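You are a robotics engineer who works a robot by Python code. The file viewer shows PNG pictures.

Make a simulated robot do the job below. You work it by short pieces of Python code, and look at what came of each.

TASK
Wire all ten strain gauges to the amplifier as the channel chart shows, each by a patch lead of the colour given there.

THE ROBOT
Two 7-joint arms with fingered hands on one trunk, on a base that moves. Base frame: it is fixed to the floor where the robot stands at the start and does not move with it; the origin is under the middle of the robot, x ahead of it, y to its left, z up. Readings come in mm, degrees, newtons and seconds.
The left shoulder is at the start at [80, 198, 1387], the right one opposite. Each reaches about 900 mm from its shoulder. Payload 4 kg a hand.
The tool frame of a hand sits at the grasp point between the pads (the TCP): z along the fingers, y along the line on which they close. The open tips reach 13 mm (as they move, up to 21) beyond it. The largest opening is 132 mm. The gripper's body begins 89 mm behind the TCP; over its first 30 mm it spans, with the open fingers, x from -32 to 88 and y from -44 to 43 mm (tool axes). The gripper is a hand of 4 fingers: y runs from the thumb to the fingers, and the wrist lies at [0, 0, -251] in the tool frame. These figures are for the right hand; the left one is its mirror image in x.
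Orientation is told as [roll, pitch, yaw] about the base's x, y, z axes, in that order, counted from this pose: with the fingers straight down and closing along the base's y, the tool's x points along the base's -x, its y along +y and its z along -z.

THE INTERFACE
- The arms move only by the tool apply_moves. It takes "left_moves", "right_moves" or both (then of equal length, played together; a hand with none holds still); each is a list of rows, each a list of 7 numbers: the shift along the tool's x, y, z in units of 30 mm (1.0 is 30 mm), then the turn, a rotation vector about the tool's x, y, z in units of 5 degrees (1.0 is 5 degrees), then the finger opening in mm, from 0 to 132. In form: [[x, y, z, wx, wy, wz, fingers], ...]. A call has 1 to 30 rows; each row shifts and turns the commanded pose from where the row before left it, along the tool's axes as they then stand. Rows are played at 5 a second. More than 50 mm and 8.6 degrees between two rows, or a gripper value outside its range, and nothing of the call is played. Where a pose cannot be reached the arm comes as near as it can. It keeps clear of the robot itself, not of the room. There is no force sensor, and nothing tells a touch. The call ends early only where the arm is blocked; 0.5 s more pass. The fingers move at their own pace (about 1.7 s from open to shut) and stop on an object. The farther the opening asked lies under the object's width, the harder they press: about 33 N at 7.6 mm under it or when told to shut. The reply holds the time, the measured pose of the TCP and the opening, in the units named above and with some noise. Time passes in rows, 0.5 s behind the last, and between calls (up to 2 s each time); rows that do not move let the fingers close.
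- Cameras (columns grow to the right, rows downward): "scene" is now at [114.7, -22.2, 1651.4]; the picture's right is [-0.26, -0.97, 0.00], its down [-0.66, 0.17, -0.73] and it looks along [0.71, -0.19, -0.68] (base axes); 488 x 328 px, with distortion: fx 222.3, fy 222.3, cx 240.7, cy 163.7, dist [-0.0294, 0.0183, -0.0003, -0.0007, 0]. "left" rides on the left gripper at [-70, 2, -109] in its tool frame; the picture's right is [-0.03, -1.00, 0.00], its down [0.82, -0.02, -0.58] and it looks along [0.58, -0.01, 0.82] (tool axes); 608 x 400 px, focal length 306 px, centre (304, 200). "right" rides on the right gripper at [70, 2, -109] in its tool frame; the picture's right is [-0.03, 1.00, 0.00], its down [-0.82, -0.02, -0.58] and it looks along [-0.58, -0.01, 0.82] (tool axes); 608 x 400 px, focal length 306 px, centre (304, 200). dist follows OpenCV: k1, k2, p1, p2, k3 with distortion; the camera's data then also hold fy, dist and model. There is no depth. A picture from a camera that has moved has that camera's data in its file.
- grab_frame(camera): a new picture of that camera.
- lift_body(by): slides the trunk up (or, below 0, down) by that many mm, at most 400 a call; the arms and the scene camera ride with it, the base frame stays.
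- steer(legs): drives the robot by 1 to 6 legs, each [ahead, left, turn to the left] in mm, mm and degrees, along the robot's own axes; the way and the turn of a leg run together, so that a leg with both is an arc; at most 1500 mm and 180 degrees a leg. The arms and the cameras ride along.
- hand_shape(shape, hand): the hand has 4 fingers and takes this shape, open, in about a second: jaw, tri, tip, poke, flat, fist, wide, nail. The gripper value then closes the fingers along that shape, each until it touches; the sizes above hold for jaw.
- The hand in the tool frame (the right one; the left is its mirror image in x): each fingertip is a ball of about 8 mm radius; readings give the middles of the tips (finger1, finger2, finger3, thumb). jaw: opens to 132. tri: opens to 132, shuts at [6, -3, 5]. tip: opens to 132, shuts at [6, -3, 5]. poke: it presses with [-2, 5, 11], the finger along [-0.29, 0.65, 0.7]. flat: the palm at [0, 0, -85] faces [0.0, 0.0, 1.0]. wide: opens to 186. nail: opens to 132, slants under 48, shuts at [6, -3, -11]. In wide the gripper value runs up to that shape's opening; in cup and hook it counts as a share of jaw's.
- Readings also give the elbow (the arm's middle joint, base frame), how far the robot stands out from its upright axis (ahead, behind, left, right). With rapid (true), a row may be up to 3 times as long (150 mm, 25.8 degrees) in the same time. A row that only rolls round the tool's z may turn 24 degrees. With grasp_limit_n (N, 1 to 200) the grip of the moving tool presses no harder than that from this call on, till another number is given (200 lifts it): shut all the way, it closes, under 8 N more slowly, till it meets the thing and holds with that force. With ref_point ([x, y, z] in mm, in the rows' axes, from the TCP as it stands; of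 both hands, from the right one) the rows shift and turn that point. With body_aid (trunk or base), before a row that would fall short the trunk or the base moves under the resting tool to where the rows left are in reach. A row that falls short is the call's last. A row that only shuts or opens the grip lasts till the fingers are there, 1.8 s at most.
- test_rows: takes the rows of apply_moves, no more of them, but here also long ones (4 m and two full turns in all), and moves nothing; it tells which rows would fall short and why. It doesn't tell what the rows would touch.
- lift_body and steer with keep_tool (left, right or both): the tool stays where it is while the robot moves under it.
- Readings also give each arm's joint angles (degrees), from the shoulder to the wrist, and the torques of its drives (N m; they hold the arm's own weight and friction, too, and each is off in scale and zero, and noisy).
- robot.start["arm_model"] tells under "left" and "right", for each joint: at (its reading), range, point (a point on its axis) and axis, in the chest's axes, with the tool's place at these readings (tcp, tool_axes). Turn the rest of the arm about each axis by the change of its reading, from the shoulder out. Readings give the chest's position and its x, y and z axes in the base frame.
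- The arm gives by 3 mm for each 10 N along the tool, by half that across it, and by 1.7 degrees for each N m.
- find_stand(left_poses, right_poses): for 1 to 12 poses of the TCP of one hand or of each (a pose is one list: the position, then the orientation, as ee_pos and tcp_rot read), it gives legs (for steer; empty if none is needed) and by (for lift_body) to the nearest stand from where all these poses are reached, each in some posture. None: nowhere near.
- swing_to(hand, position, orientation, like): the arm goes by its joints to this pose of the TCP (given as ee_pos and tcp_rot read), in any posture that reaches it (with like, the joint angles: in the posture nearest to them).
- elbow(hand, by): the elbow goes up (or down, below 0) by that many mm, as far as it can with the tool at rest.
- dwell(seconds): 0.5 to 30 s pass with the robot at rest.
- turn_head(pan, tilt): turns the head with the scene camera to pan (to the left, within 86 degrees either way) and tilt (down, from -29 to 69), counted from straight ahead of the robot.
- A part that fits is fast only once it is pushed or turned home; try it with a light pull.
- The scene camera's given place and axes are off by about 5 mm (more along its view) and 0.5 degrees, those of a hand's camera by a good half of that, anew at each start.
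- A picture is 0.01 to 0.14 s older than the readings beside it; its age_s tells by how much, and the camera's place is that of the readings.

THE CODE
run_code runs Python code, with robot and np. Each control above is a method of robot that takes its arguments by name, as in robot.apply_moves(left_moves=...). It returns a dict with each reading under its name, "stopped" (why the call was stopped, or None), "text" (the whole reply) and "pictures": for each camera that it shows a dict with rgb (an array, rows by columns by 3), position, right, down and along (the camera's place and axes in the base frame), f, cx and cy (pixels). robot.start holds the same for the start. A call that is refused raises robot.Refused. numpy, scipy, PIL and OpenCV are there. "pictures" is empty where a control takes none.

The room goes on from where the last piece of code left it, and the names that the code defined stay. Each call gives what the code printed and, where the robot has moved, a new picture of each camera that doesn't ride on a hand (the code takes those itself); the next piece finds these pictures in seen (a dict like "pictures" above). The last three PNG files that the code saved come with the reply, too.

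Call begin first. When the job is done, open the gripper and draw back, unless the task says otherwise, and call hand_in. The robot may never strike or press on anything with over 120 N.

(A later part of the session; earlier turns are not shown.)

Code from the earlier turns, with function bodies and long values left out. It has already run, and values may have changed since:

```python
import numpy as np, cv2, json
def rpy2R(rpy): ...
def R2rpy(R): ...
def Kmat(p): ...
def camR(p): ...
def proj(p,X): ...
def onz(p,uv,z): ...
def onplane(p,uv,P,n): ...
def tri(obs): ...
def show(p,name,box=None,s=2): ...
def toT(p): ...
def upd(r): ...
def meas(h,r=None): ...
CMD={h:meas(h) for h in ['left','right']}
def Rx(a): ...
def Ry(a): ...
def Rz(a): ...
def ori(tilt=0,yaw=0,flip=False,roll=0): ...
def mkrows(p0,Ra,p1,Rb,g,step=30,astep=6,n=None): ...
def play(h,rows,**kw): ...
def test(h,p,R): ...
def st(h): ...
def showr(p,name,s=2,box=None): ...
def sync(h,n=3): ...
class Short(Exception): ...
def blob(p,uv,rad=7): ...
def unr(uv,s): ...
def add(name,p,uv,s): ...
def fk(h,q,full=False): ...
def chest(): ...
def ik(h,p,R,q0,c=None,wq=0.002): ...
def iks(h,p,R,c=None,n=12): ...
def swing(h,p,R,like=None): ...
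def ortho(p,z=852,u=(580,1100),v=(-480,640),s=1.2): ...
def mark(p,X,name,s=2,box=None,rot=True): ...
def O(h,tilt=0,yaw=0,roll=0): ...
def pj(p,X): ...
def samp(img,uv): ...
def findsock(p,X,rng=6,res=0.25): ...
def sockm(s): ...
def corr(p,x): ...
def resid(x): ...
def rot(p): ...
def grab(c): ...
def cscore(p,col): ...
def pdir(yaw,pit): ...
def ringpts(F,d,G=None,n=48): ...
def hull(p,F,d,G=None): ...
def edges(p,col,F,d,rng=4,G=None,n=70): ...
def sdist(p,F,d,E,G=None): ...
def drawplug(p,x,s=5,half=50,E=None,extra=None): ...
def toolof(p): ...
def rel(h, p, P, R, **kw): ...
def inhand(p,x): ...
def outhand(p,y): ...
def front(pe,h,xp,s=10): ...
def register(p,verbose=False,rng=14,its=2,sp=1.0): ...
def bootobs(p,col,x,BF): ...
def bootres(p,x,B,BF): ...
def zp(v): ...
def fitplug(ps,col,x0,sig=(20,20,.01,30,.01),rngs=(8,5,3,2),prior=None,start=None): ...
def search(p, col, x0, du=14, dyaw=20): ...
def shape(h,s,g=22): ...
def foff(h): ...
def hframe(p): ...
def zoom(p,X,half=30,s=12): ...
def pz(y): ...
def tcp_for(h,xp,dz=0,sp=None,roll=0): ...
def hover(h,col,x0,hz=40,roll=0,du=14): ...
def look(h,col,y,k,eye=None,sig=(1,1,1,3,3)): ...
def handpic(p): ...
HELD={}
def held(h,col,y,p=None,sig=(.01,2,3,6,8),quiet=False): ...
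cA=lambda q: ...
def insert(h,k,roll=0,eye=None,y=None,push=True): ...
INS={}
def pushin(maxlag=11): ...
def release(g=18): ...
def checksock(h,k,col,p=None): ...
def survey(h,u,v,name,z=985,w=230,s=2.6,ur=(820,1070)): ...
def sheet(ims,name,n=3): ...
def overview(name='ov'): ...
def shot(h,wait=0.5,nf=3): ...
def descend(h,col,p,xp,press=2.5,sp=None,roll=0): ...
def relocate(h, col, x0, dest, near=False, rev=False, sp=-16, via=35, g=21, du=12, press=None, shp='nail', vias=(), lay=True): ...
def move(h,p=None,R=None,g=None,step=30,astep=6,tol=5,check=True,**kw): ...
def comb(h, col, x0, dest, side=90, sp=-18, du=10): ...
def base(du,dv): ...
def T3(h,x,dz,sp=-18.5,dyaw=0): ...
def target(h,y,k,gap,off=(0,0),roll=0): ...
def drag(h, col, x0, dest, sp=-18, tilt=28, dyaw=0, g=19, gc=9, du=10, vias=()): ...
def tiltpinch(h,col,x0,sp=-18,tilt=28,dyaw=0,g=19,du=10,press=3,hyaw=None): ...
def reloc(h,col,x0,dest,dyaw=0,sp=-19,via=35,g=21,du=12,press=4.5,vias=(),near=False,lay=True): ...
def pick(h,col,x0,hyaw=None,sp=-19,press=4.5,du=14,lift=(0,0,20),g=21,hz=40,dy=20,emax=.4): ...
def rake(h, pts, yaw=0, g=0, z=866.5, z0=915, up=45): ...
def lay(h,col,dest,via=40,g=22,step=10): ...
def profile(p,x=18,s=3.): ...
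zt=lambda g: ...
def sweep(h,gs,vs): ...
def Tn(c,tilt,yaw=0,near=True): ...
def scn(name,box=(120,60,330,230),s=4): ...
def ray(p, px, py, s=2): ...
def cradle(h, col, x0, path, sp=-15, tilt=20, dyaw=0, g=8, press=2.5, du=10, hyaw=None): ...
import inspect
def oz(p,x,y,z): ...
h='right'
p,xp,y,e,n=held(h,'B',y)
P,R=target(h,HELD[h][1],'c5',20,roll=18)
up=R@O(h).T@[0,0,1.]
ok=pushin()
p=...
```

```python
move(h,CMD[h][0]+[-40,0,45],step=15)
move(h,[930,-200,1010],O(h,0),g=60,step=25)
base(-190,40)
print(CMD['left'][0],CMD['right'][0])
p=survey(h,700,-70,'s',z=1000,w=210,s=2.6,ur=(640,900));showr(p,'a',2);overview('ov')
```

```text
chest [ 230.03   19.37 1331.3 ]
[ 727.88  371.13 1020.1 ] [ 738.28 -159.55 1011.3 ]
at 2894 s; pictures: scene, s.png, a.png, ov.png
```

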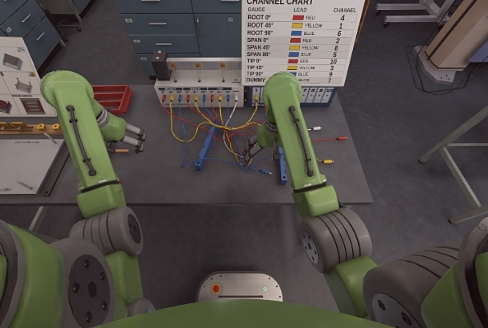

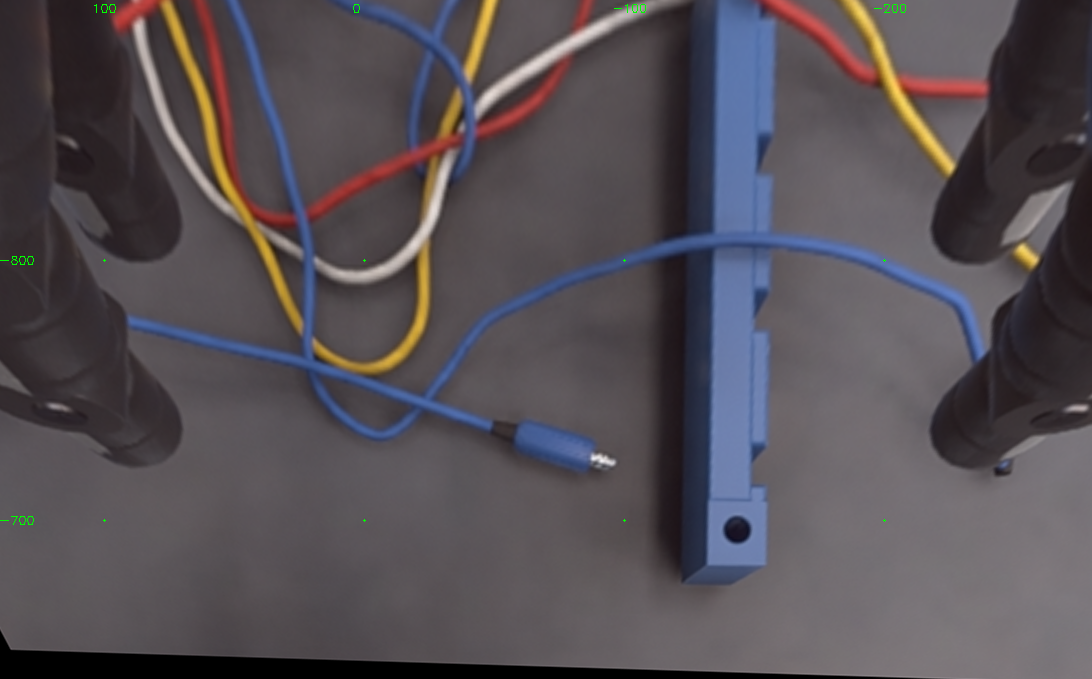

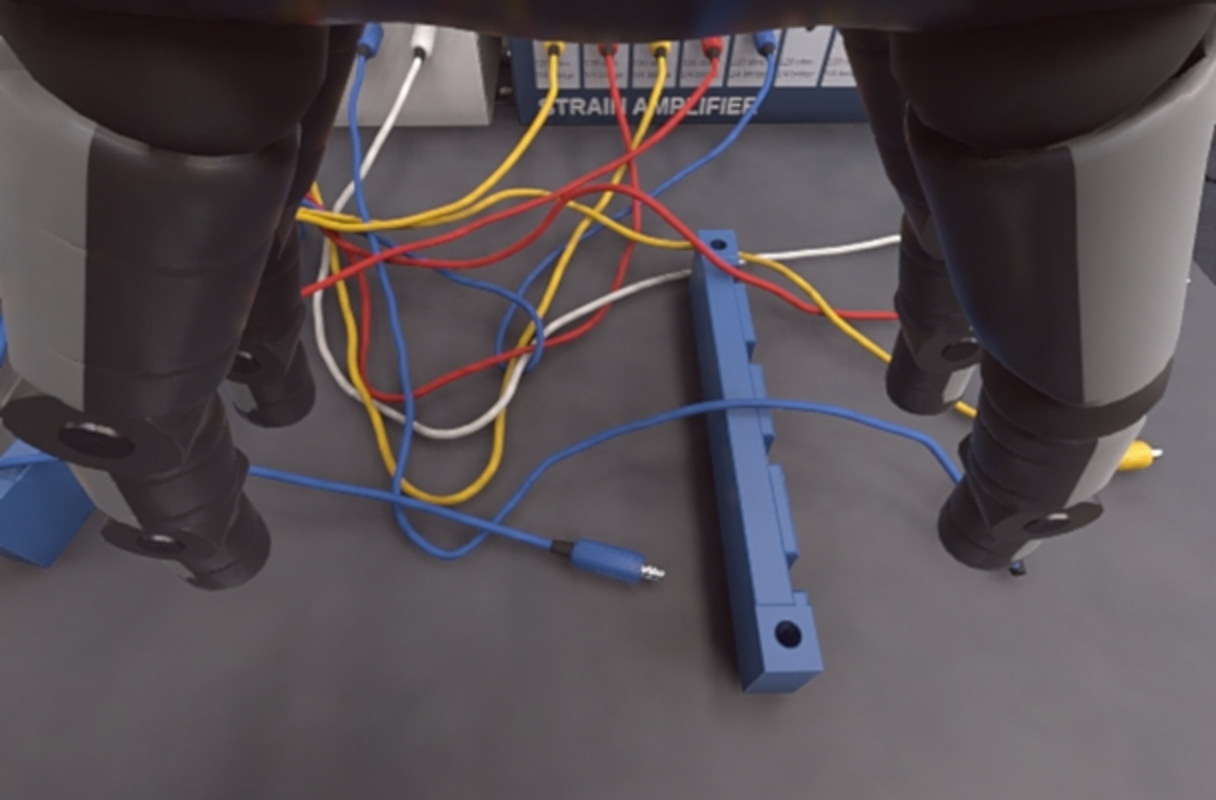

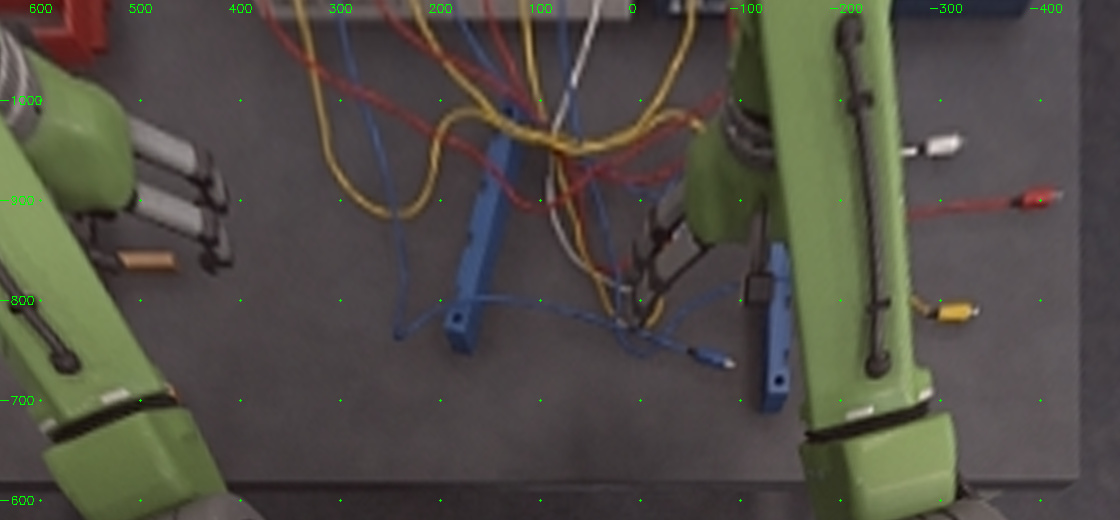

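```python
move(h,[715,-50,960],O(h,0,-60),g=50,step=25)
xBN=cradle(h,'B',[725,-87,-106],[(700,-80,-100),(676,-73,-106)],sp=-17,press=4,dyaw=9,hyaw=-97)
print(xBN);p=shot(h);show(ortho(p,858,(610,820),(-150,100),3),'s',s=1)
```

```text
hover [ 723.03  -85.5   858.21 -107.23   -0.  ] 0.16 61 0
laid [ 672.49  -71.94  858.23 -114.      0.  ] 0.26 61
[ 672.49  -71.94 -114.  ]
at 2915 s; pictures: scene, reloc.png, s.png
```

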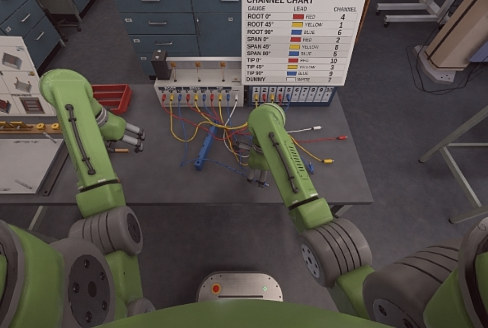

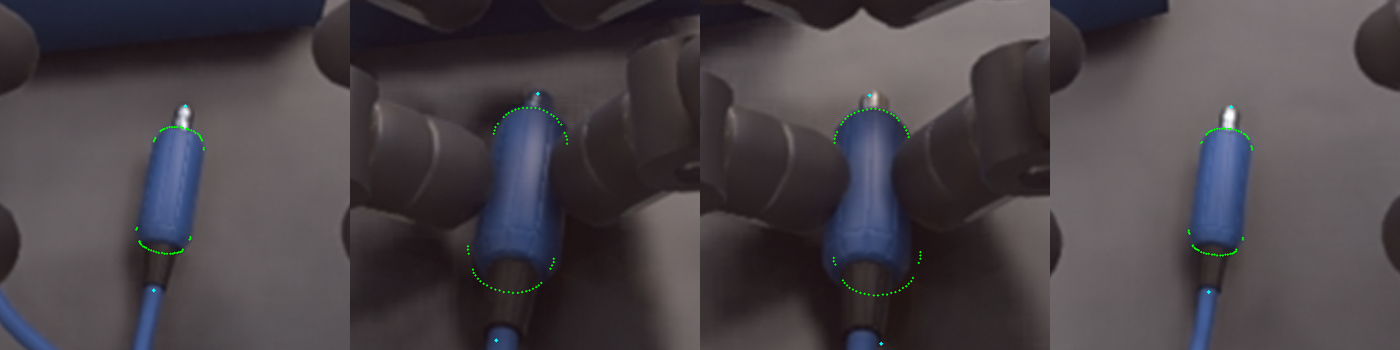

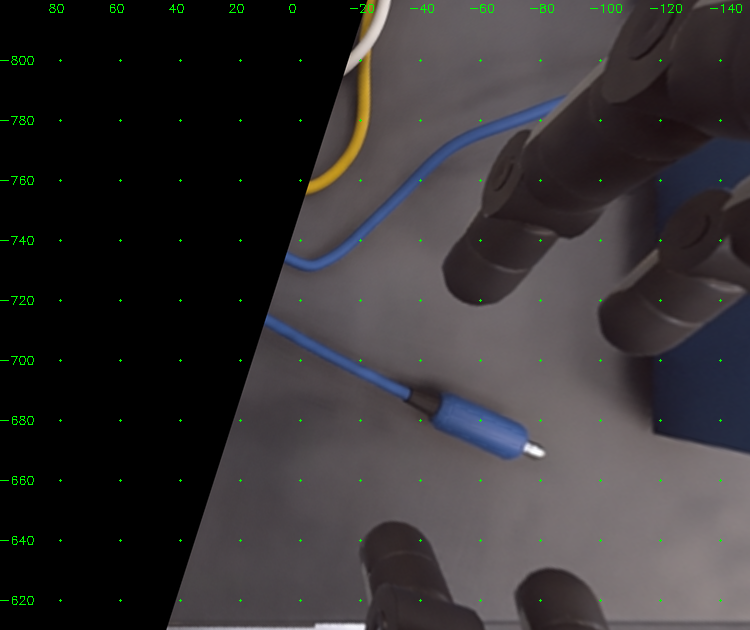

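```python
y=pick(h,'B',[672.5,-72,-114],hz=45)
```

```text
hover [ 673.48  -72.69  858.23 -114.18   -0.  ] 0.19 60 0
down 0.31 58 0 [18.06  0.28  1.29  0.19  0.05]
held [18.07  0.11  1.16  0.17 -2.14] 0.31 40
free fit [20.83  0.08 -1.08  0.41  0.43]
held [19.72  0.09 -0.19  0.26 -0.71] 0.17 42
seat 0.1
at 2929 s; pictures: scene, pick.png
```

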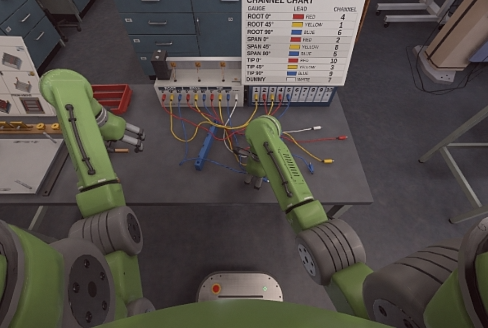

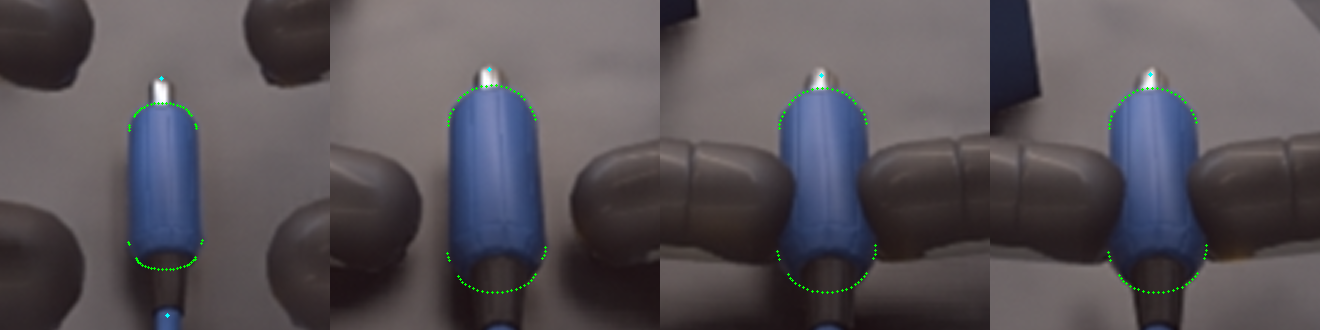

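```python
def freefit(h,n=3):
    col,y=HELD[h];out=[]
    for i in range(n):
        p=shot(h);f=fitplug([handpic(p)],col,y,sig=(5,5,5,5,5),rngs=(3,2));out.append(f[0]);print('  free',f[0],round(f[1],2),f[2])
    return np.mean(out,0)
move(h,[700,-35,925],O(h,0,-105),step=10,astep=4);freefit(h)
move(h,[750,-30,985],O(h,0,-80),step=12,astep=4);freefit(h)
p,xp,y,e,n=held(h,'B',HELD[h][1]);showr(p,'a',1.5);overview('ov')
```

```text
free [19.83  0.   -0.34 -0.15 -0.76] 0.19 42
  free [19.97 -0.01 -0.47 -0.12 -0.62] 0.21 42
  free [19.91  0.03 -0.41  0.   -0.58] 0.17 41
  free [20.82 -0.11 -1.12 -0.15  0.23] 0.21 37
  free [21.03 -0.11 -1.29 -0.08  0.32] 0.19 38
  free [21.29 -0.15 -1.48 -0.55  0.51] 0.2 36
held [19.72 -0.09 -0.25 -0.32 -0.87] 0.21 37
at 2936 s; pictures: scene, a.png, ov.png
```

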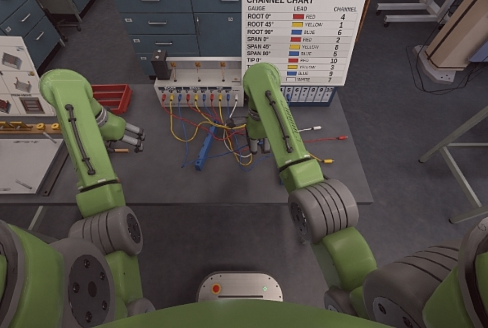

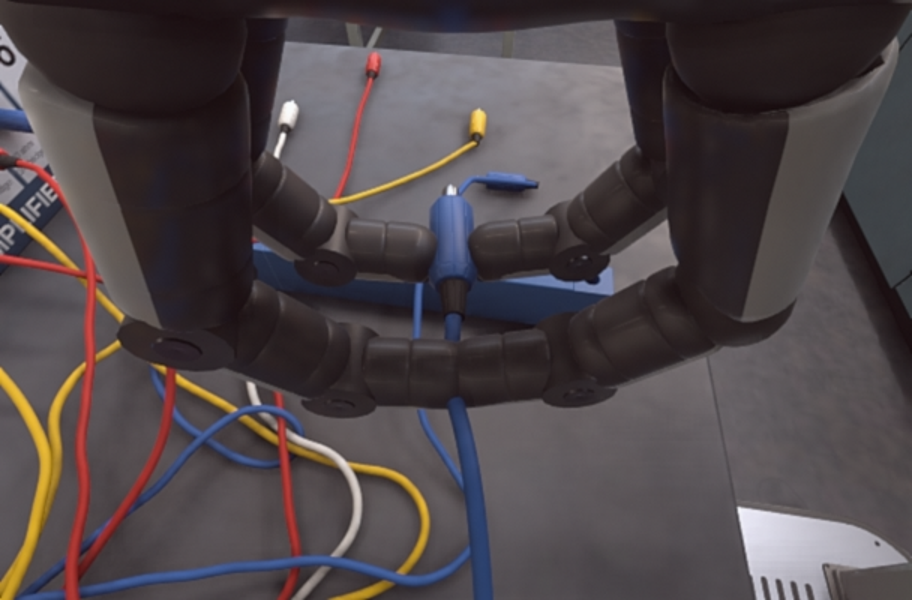

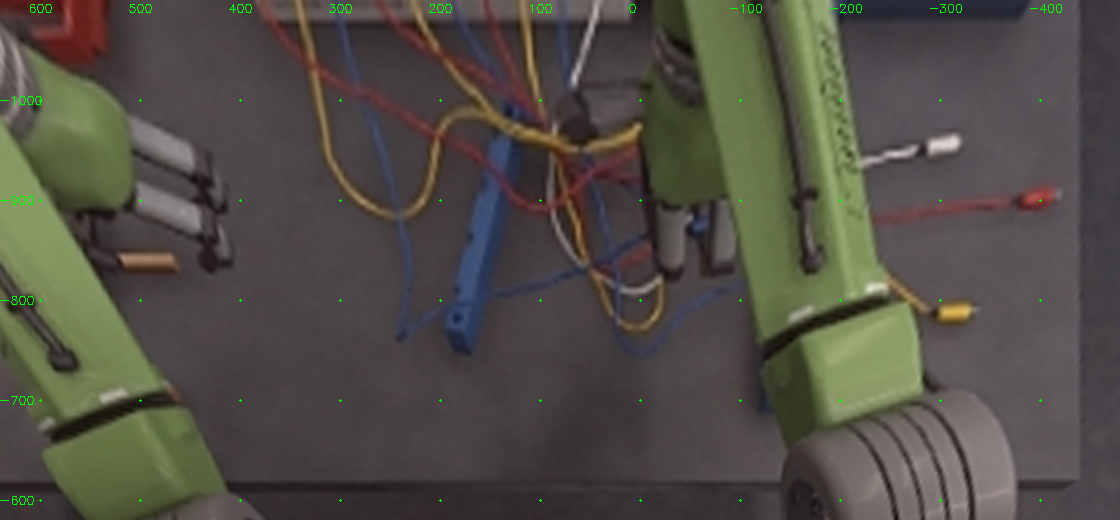

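```python
base(100,0);overview('ov0')
base(90,-30);print(CMD['left'][0],CMD['right'][0])
p,xp,y,e,n=held(h,'B',HELD[h][1]);showr(p,'a',1.5);overview('ov')
```

```text
chest [ 330.46   20.85 1322.  ]
chest [ 420.05  -10.15 1322.1 ]
[ 918.55  343.67 1018.9 ] [940.59 -59.19 983.6 ]
held [19.72 -0.06 -0.22  0.03 -0.62] 0.19 40
at 2946 s; pictures: scene, ov0.png, a.png, ov.png
```

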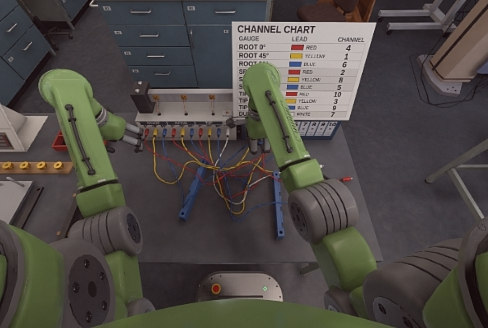

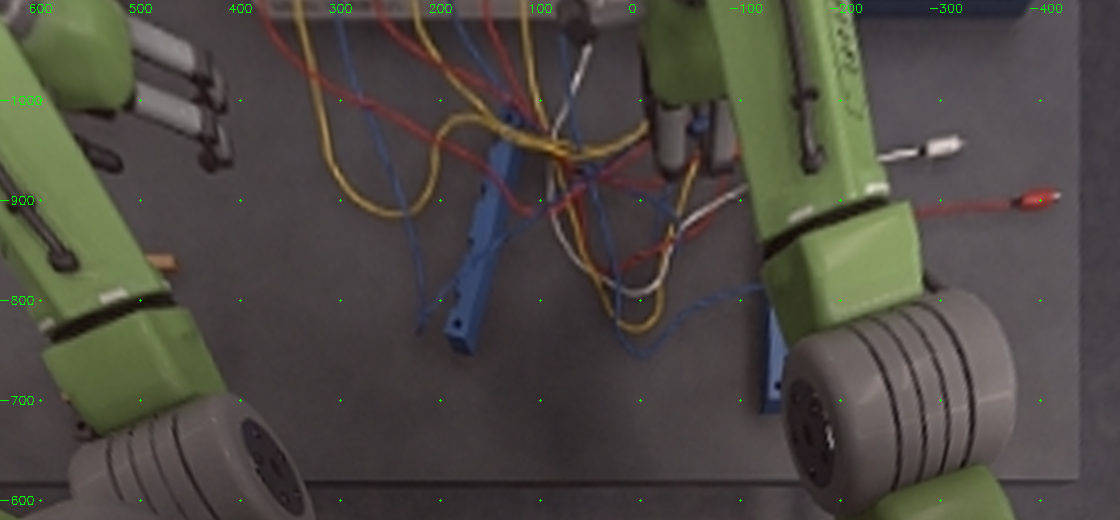

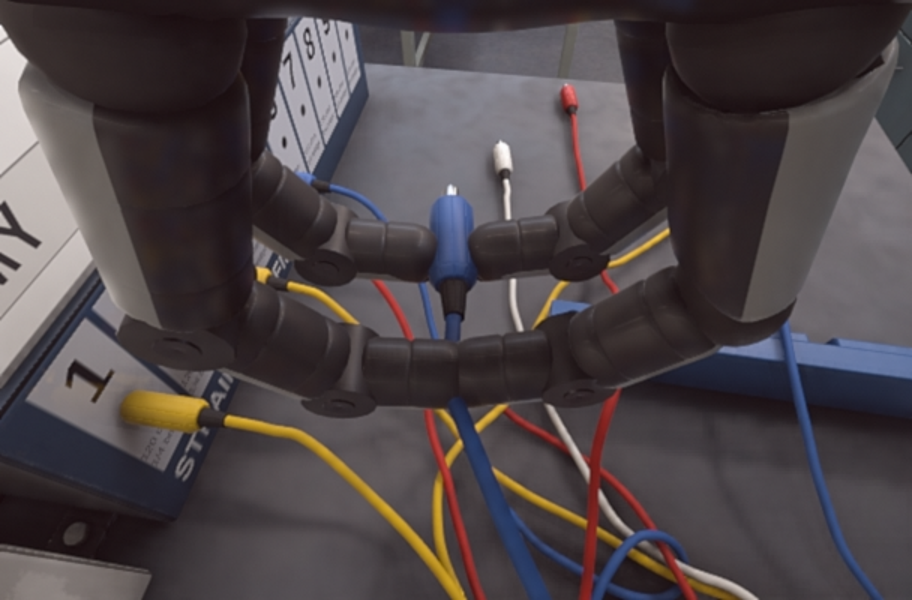

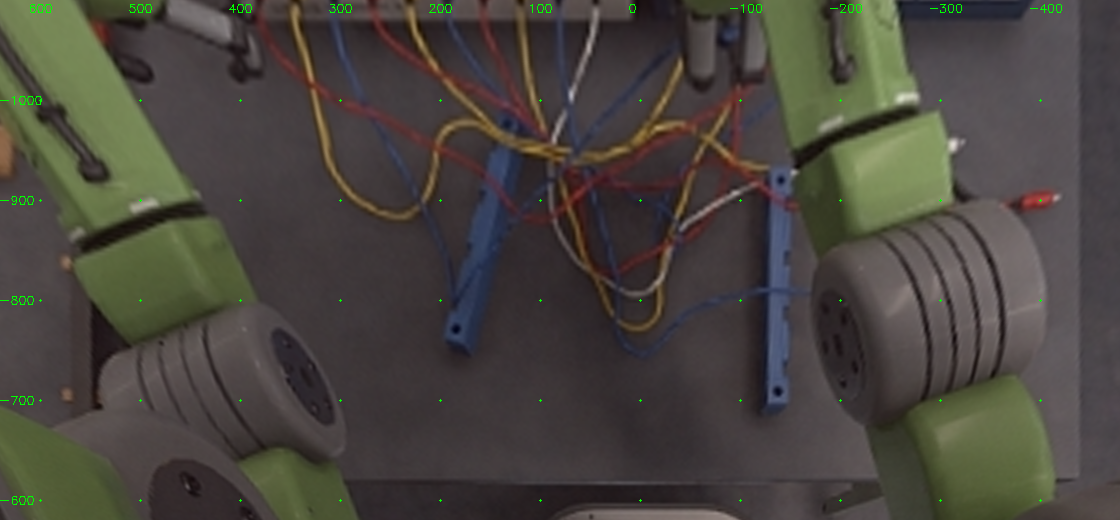

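```python
move('left',[880,360,1000],O('left',10,-60),g=132,step=25)
try: move('left',[870,330,990],O('left',10,-105),step=25)
except Short as e: print(e)
pl=shot('left');showr(pl,'a',2)
```

```text
at 2952 s; pictures: scene, a.png
```

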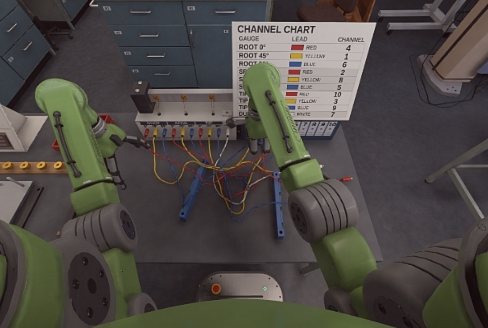

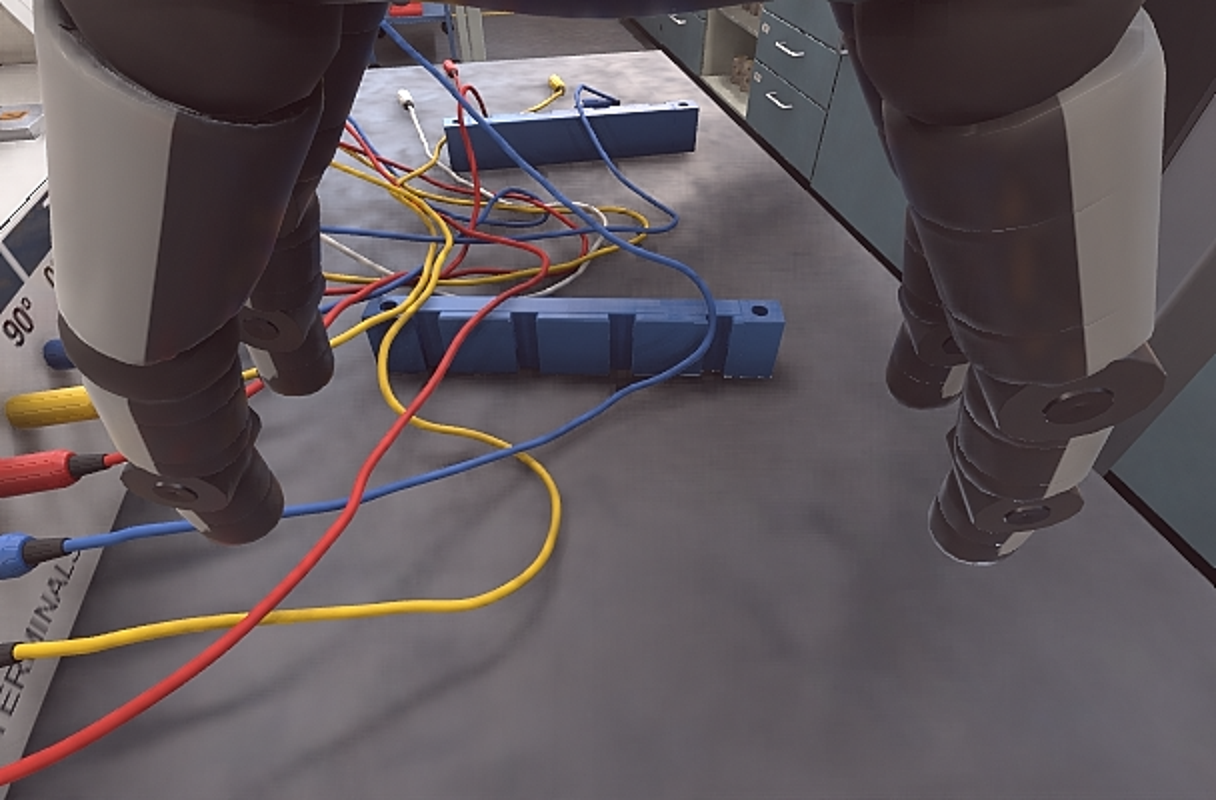

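```python
move(h,[955,-120,985],O(h,0,-60),step=8,astep=3);ims=[shot('left')['rgb'][::-1,::-1]]
move(h,[970,-180,985],O(h,0,-35),step=8,astep=3);ims.append(shot('left')['rgb'][::-1,::-1])
sheet(ims,'b',2)
p,xp,y,e,n=held(h,'B',HELD[h][1]);HELD[h]=('B',y);showr(p,'a',1.5);overview('ov')
```

```text
held [19.72 -0.17 -0.41 -0.24 -1.14] 0.3 38
at 2958 s; pictures: scene, b.png, a.png, ov.png
```

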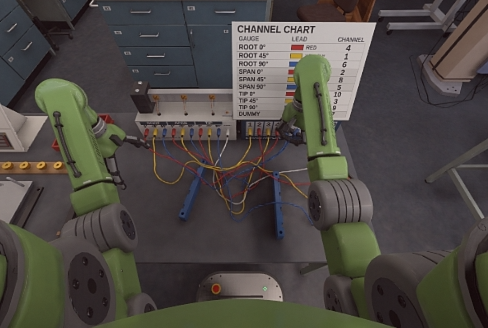

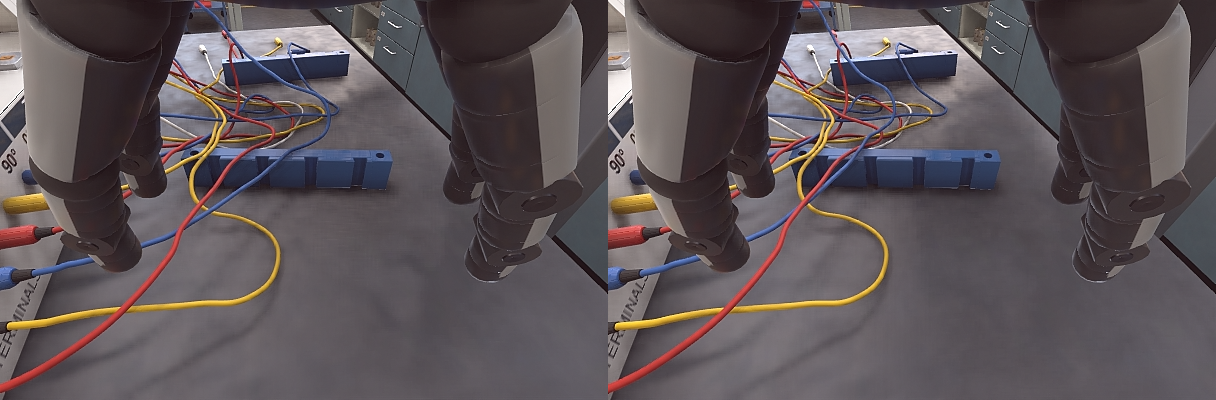

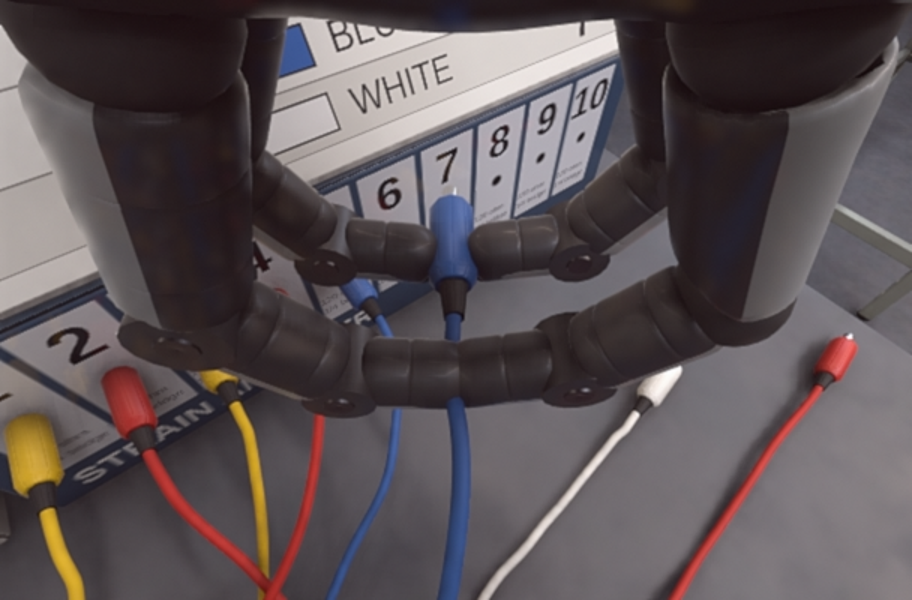

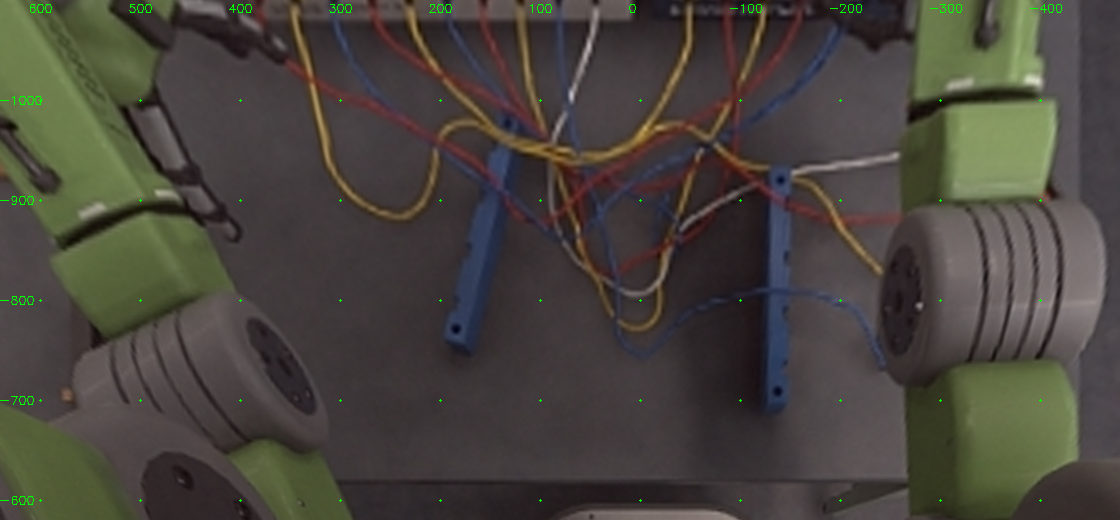

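```python
P,R=target(h,HELD[h][1],'c6',20,roll=18);up=R@O(h).T@[0,0,1.]
move(h,[982,-215,965],O(h,0,-12,10),step=8,astep=4)
move(h,P+30*up+[-3,0,0],R,step=8,astep=4)
print(freefit(h))
insert(h,'c6',roll=18,push=False)
showr(INS['p'],'a',2);sheet(INS['ims'],'ins',1)
```

```text
free [20.26 -0.05 -0.78  0.06  0.2 ] 0.19 42
  free [20.7  -0.03 -1.11  0.21  0.51] 0.17 42
  free [20.67 -0.02 -1.11  0.28  0.47] 0.16 42
[20.54 -0.04 -1.    0.18  0.4 ]
held [19.72  0.01 -0.33  0.11 -0.07] 0.2 42
 tip [-7.79 -0.06 -0.04] [-0.1 -0.7] 21
 tip [-2.65  0.26  0.19] [ 0.1 -0.7] 23
 tip [-1.25 -0.52  0.23] [ 0.2 -0.9] 25
at 2969 s; pictures: scene, a.png, ins.png
```

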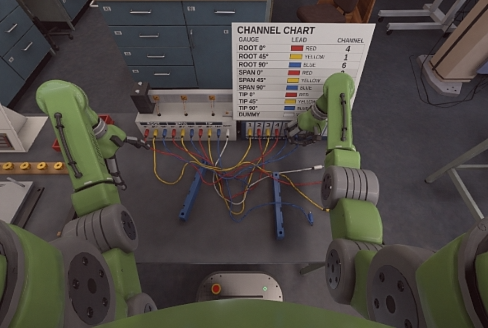

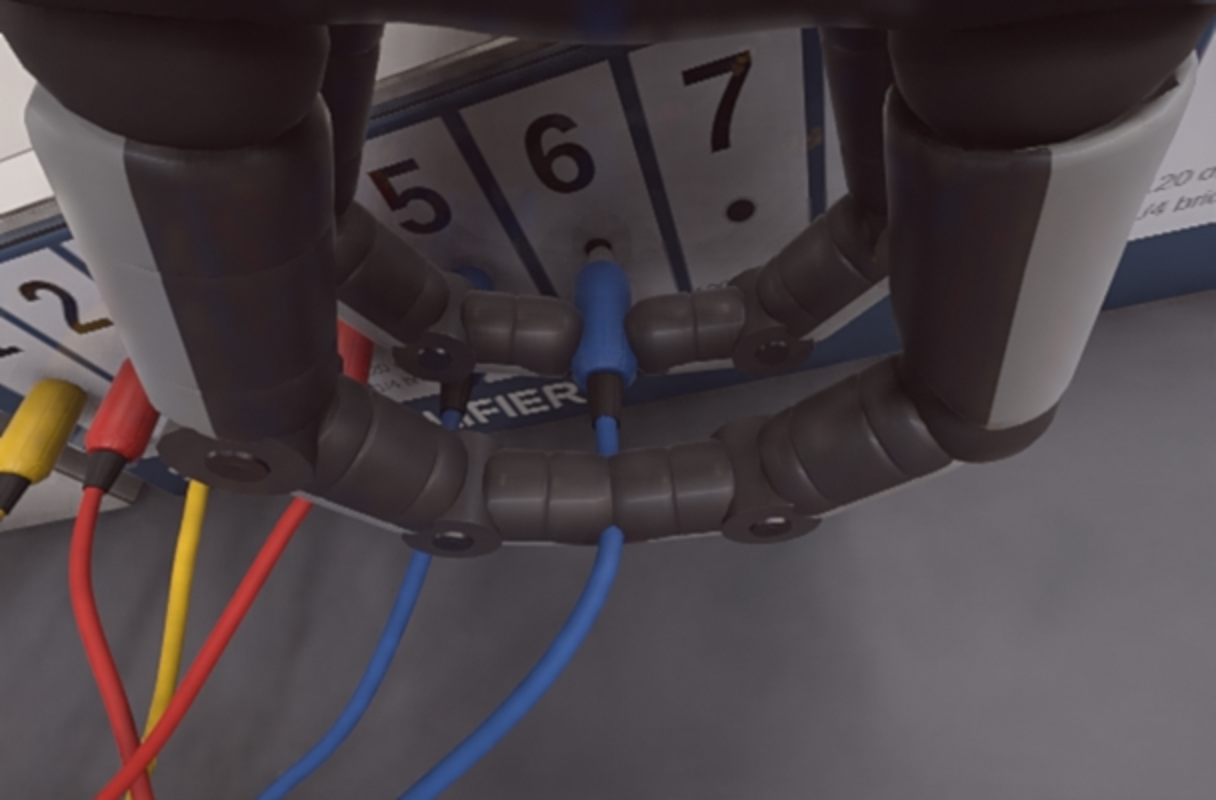

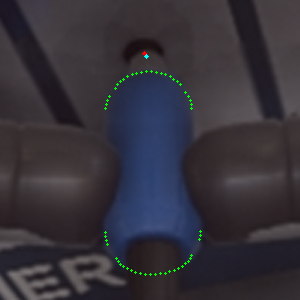

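```python
move(h,CMD[h][0]-np.r_[0,INS['t'][1:]]*.7)
ok=pushin();print(ok)
if ok:
    p,xp=release();showr(p,'a',2)
```

```text
dep 0.2 lag 0.6 tip [ 0.2 -0.3 -0.4] ang [-0.3 -0.7] inh [19.7 -0.2 -0.5 -0.4 -0.4] 0.2 41 23
  dep 2.1 lag 0.7 tip [ 2.1  0.3 -0.5] ang [ 0.2 -0.6] inh [19.7  0.  -0.5  0.1 -0.5] 0.36 41 23
  dep 2.5 lag 1.7 tip [ 3.1  0.3 -0.6] ang [ 0.  -1.5] inh [19.7 -0.1 -0.8 -0.3 -1.2] 0.25 40 25
  dep 4.1 lag 2.1 tip [ 4.6  0.1 -0.6] ang [ 0.5 -1.4] inh [19.7 -0.  -1.   0.1 -1.3] 0.28 41 23
  dep 4.9 lag 3.2 tip [ 5.6  0.3 -0.7] ang [ 0.4 -1.2] inh [19.7 -0.  -0.9  0.  -1.1] 0.25 40 22
  dep 5.6 lag 4.3 tip [ 6.5  0.4 -0.9] ang [ 0.3 -1.4] inh [19.7 -0.  -1.2 -0.  -1.2] 0.28 38 20
  dep 8.8 lag 3.1 tip [ 9.7  0.4 -0.9] ang [ 0.6 -1.4] inh [19.7  0.1 -1.3  0.1 -1.4] 0.3 33 20
  dep 10.3 lag 3.5 tip [10.7  0.5 -0.4] ang [0.1 0.3] inh [19.7  0.2 -1.1  0.3  0.5] 0.18 34 17
  dep 9.9 lag 4.8 tip [10.9  0.6 -1. ] ang [ 0.5 -0.9] inh [19.7  0.3 -1.3  0.3 -0.8] 0.28 33 17
True
  after pull dep 9.7
c6 B face-socket [-0.61 -0.05 -0.  ] [ 0.8 -1.1] 0.25 60 27
at 2984 s; pictures: scene, ins.png, a.png
```

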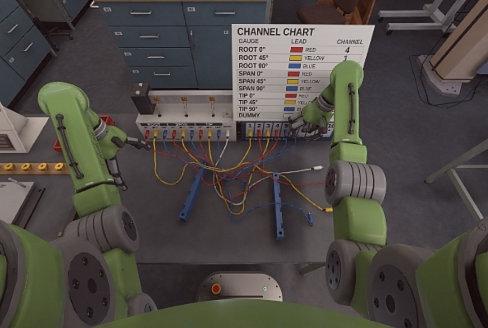

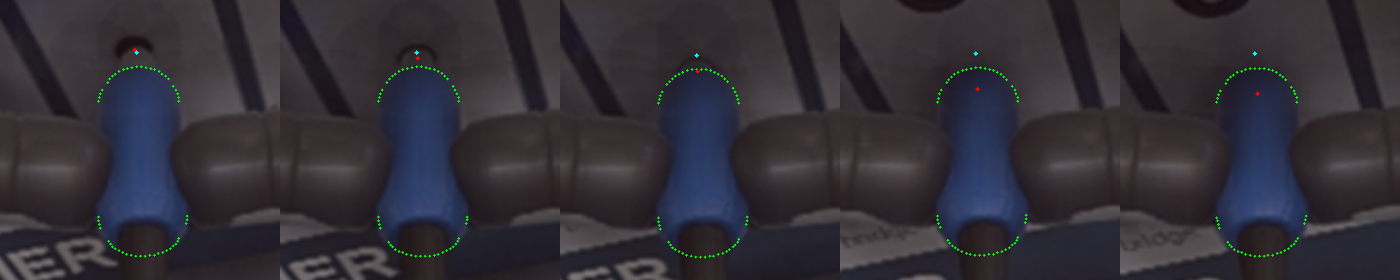

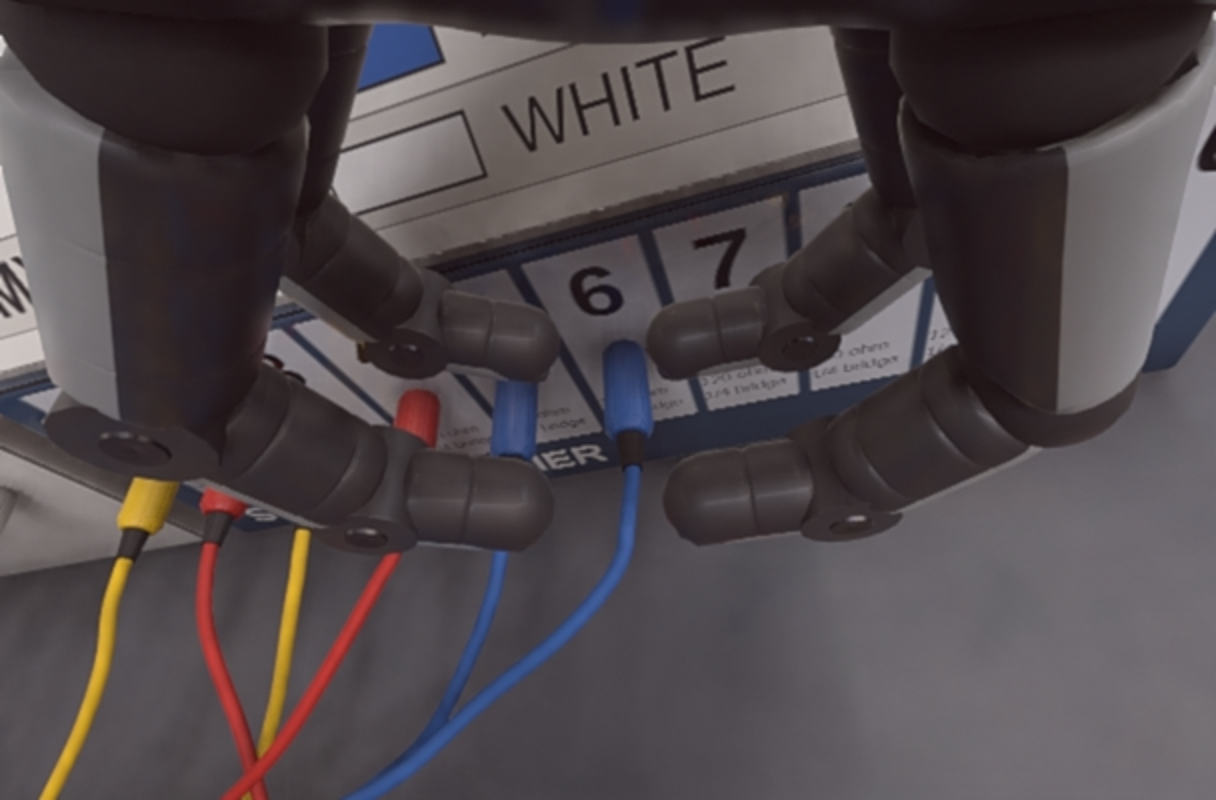

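```python
move(h,CMD[h][0]+[-40,0,45],step=15)
p=survey(h,915,-280,'s',z=1000,w=190,s=2.8,ur=(850,1070));overview('ov')
```

```text
at 2987 s; pictures: scene, s.png, ov.png
```

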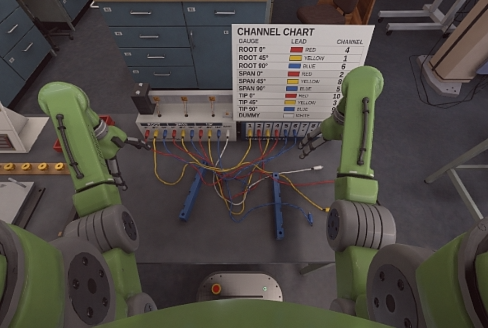

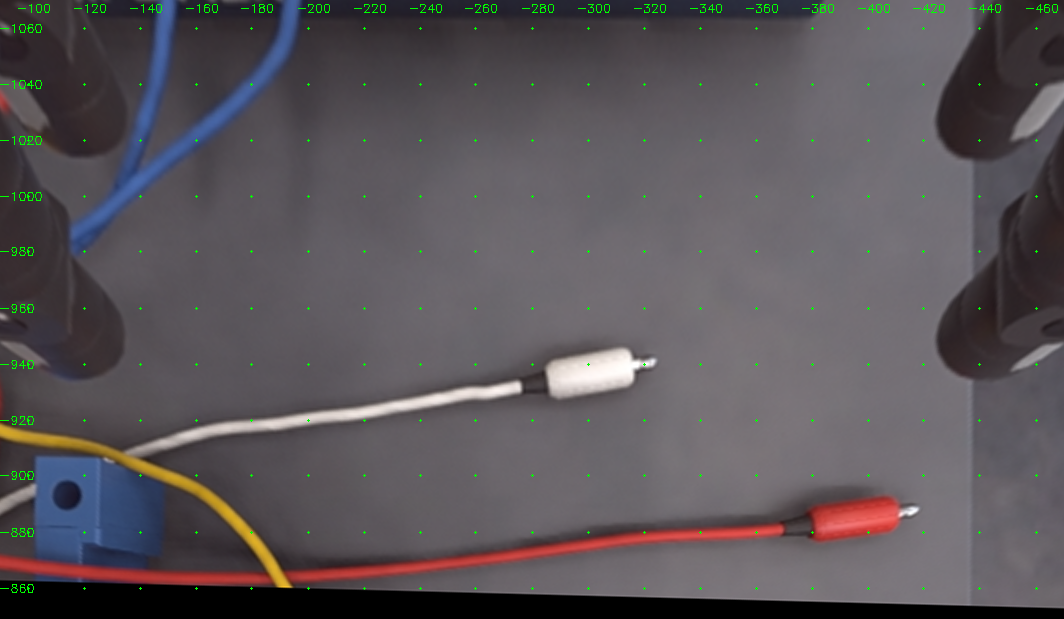

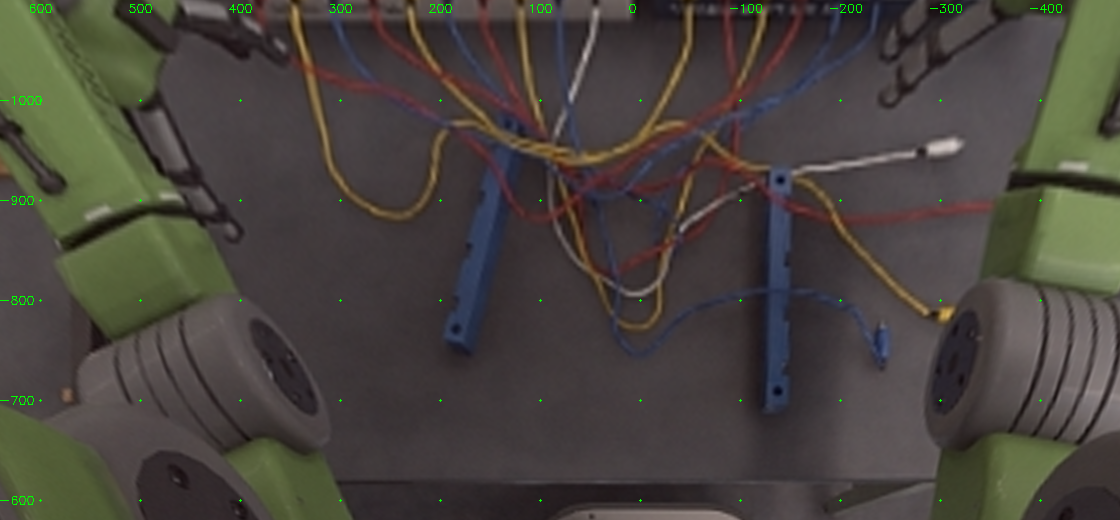

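```python
y=pick(h,'W',[939,-315,-81],hz=45,emax=.45)
```

```text
hover [ 938.65 -315.11  857.85  -80.26    0.  ] 0.3 58 0
down 0.29 53 0 [18.63 -0.19 -0.63  0.75 -0.08]
held [18.63 -0.09 -1.87 -0.5  -0.71] 0.39 33
free fit [14.86  0.05  1.24 -0.27 -4.3 ]
held [16.37  0.03  0.03 -0.2  -2.37] 0.33 32
seat 0.7
at 3002 s; pictures: scene, pick.png
```

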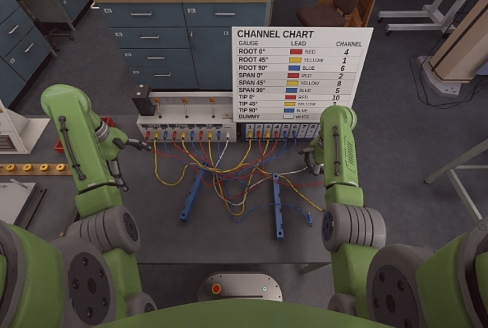

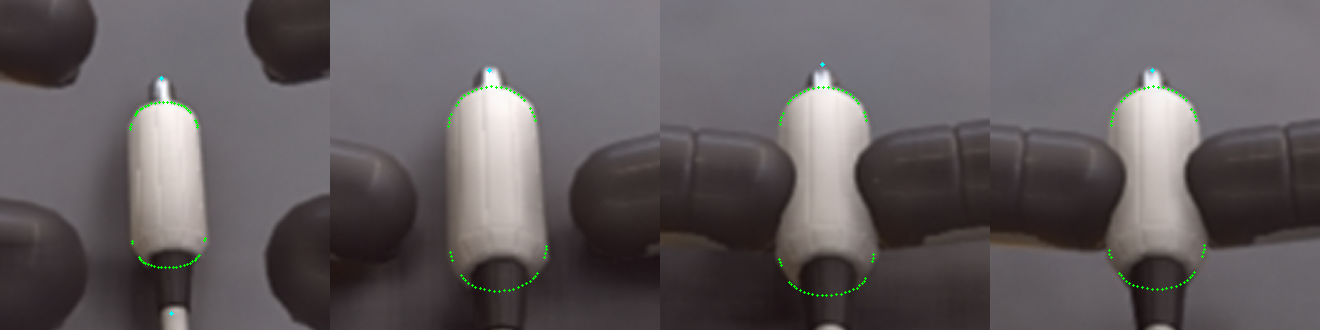

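```python
move(h,[945,-290,915],O(h,0,-60),step=10,astep=4)
ps=[shot(h) for i in range(3)]
_cs=cscore
def mk(gm):
    def cs(p,col):
        if col!='W': return _cs(p,col)
        return (p['rgb'].astype(np.float32).min(2)/255)**gm*255
    return cs
ims=[]
for gm in (1,2.2,3):
    cscore=mk(gm)
    for p in ps[:2]:
        hp=handpic(p);f=fitplug([hp],'W',[18.9,0,0,0,-.5],sig=(5,5,5,5,5),rngs=(3,2));f2=fitplug([hp],'W',[18.9,0,0,0,-.5],sig=(.01,2,3,6,8),rngs=(3,2))
        print(gm,f[0],round(f[1],2),f[2],'|',f2[0],round(f2[1],2),'resid mean',sdist(hp,f2[0][:3],pdir(*f2[0][3:]),f2[3][0]).mean().round(2))
    ims.append(drawplug(hp,f2[0],5,50,E=f2[3][0]))
cscore=_cs
sheet(ims,'a',3)
```

```text
1 [13.52  0.12  2.42 -0.26 -4.32] 0.19 33 | [18.9   0.18 -2.17  0.99 -0.53] 0.45 resid mean -0.25
1 [13.8   0.09  2.19 -0.32 -4.2 ] 0.22 32 | [18.9   0.18 -2.16  0.99 -0.58] 0.44 resid mean -0.24
2.2 [14.7   0.11  1.28 -0.33 -4.57] 0.2 32 | [18.9   0.13 -2.33  0.64 -1.68] 0.32 resid mean -0.11
2.2 [14.56  0.13  1.38 -0.26 -4.7 ] 0.2 33 | [18.9   0.12 -2.32  0.53 -1.67] 0.31 resid mean -0.12
3 [12.95  0.11  2.71 -1.1  -6.11] 0.15 28 | [18.9   0.03 -2.3   0.3  -0.63] 0.38 resid mean -0.1
3 [12.94  0.11  2.7  -1.04 -6.17] 0.16 27 | [18.9   0.03 -2.3   0.34 -0.67] 0.4 resid mean -0.1
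at 3006 s; pictures: scene, a.png
```

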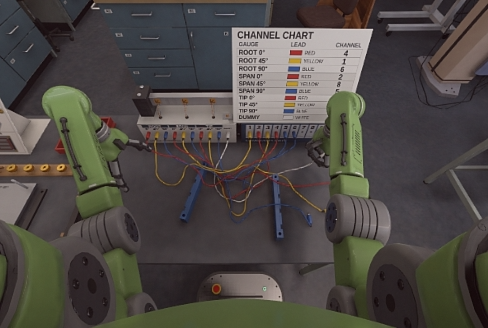

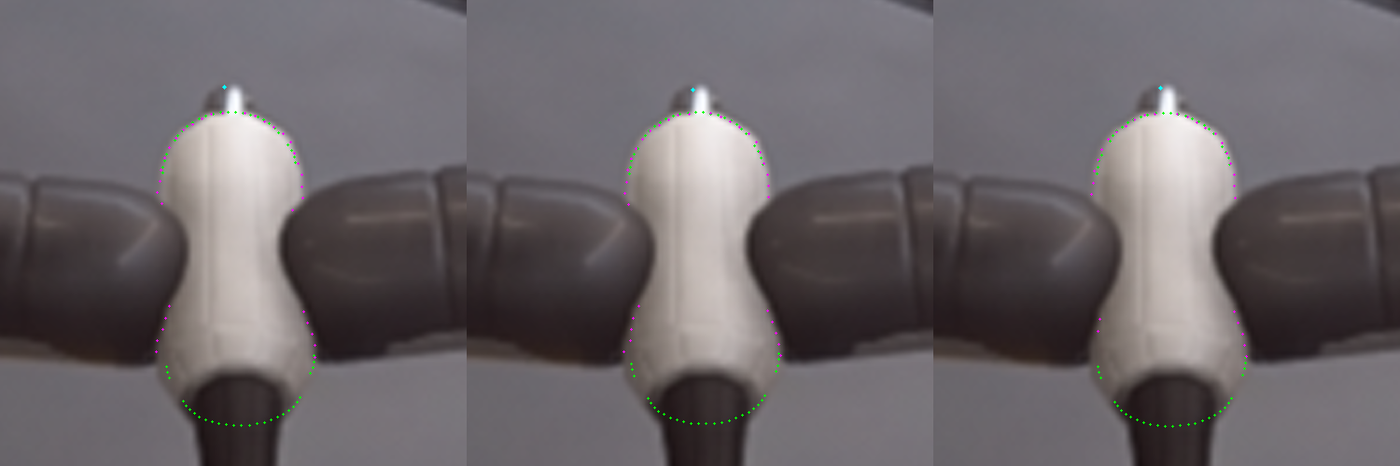

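```python
src=inspect.getsource(edges).replace("(k[i]+off*.25)[:,None]","(k[i]+off*.25-(WOFF if col=='W' else 0))[:,None]")
exec(src,globals());ims=[]
for WOFF in (.3,.45,.6):
    for p in ps[:2]:
        hp=handpic(p);f=fitplug([hp],'W',[18.9,0,0,0,-.5],sig=(5,5,5,5,5),rngs=(3,2));f2=fitplug([hp],'W',[18.9,0,0,0,-.5],sig=(.01,2,3,6,8),rngs=(3,2))
        print(WOFF,f[0],round(f[1],2),f[2],'|',f2[0],round(f2[1],2))
    ims.append(drawplug(hp,f2[0],5,50,E=f2[3][0]))
sheet(ims,'a',3)
```

```text
0.3 [15.27  0.08  0.7  -0.29 -3.43] 0.21 31 | [18.9   0.03 -2.38  0.55 -0.82] 0.37
0.3 [15.31  0.08  0.66 -0.31 -3.48] 0.2 31 | [18.9  -0.   -2.39  0.48 -0.89] 0.36
0.45 [16.17  0.06 -0.2  -0.31 -2.99] 0.21 31 | [18.9   0.01 -2.51  0.33 -1.  ] 0.33
0.45 [16.11  0.08 -0.19 -0.17 -3.73] 0.2 32 | [18.9   0.01 -2.51  0.33 -1.08] 0.33
0.6 [16.6   0.08 -0.73 -0.11 -3.42] 0.21 33 | [18.9   0.04 -2.62  0.32 -1.18] 0.23
0.6 [18.16  0.04 -2.01  0.24 -1.92] 0.19 32 | [18.9   0.04 -2.63  0.33 -1.25] 0.26
at 3006 s; pictures: a.png
```

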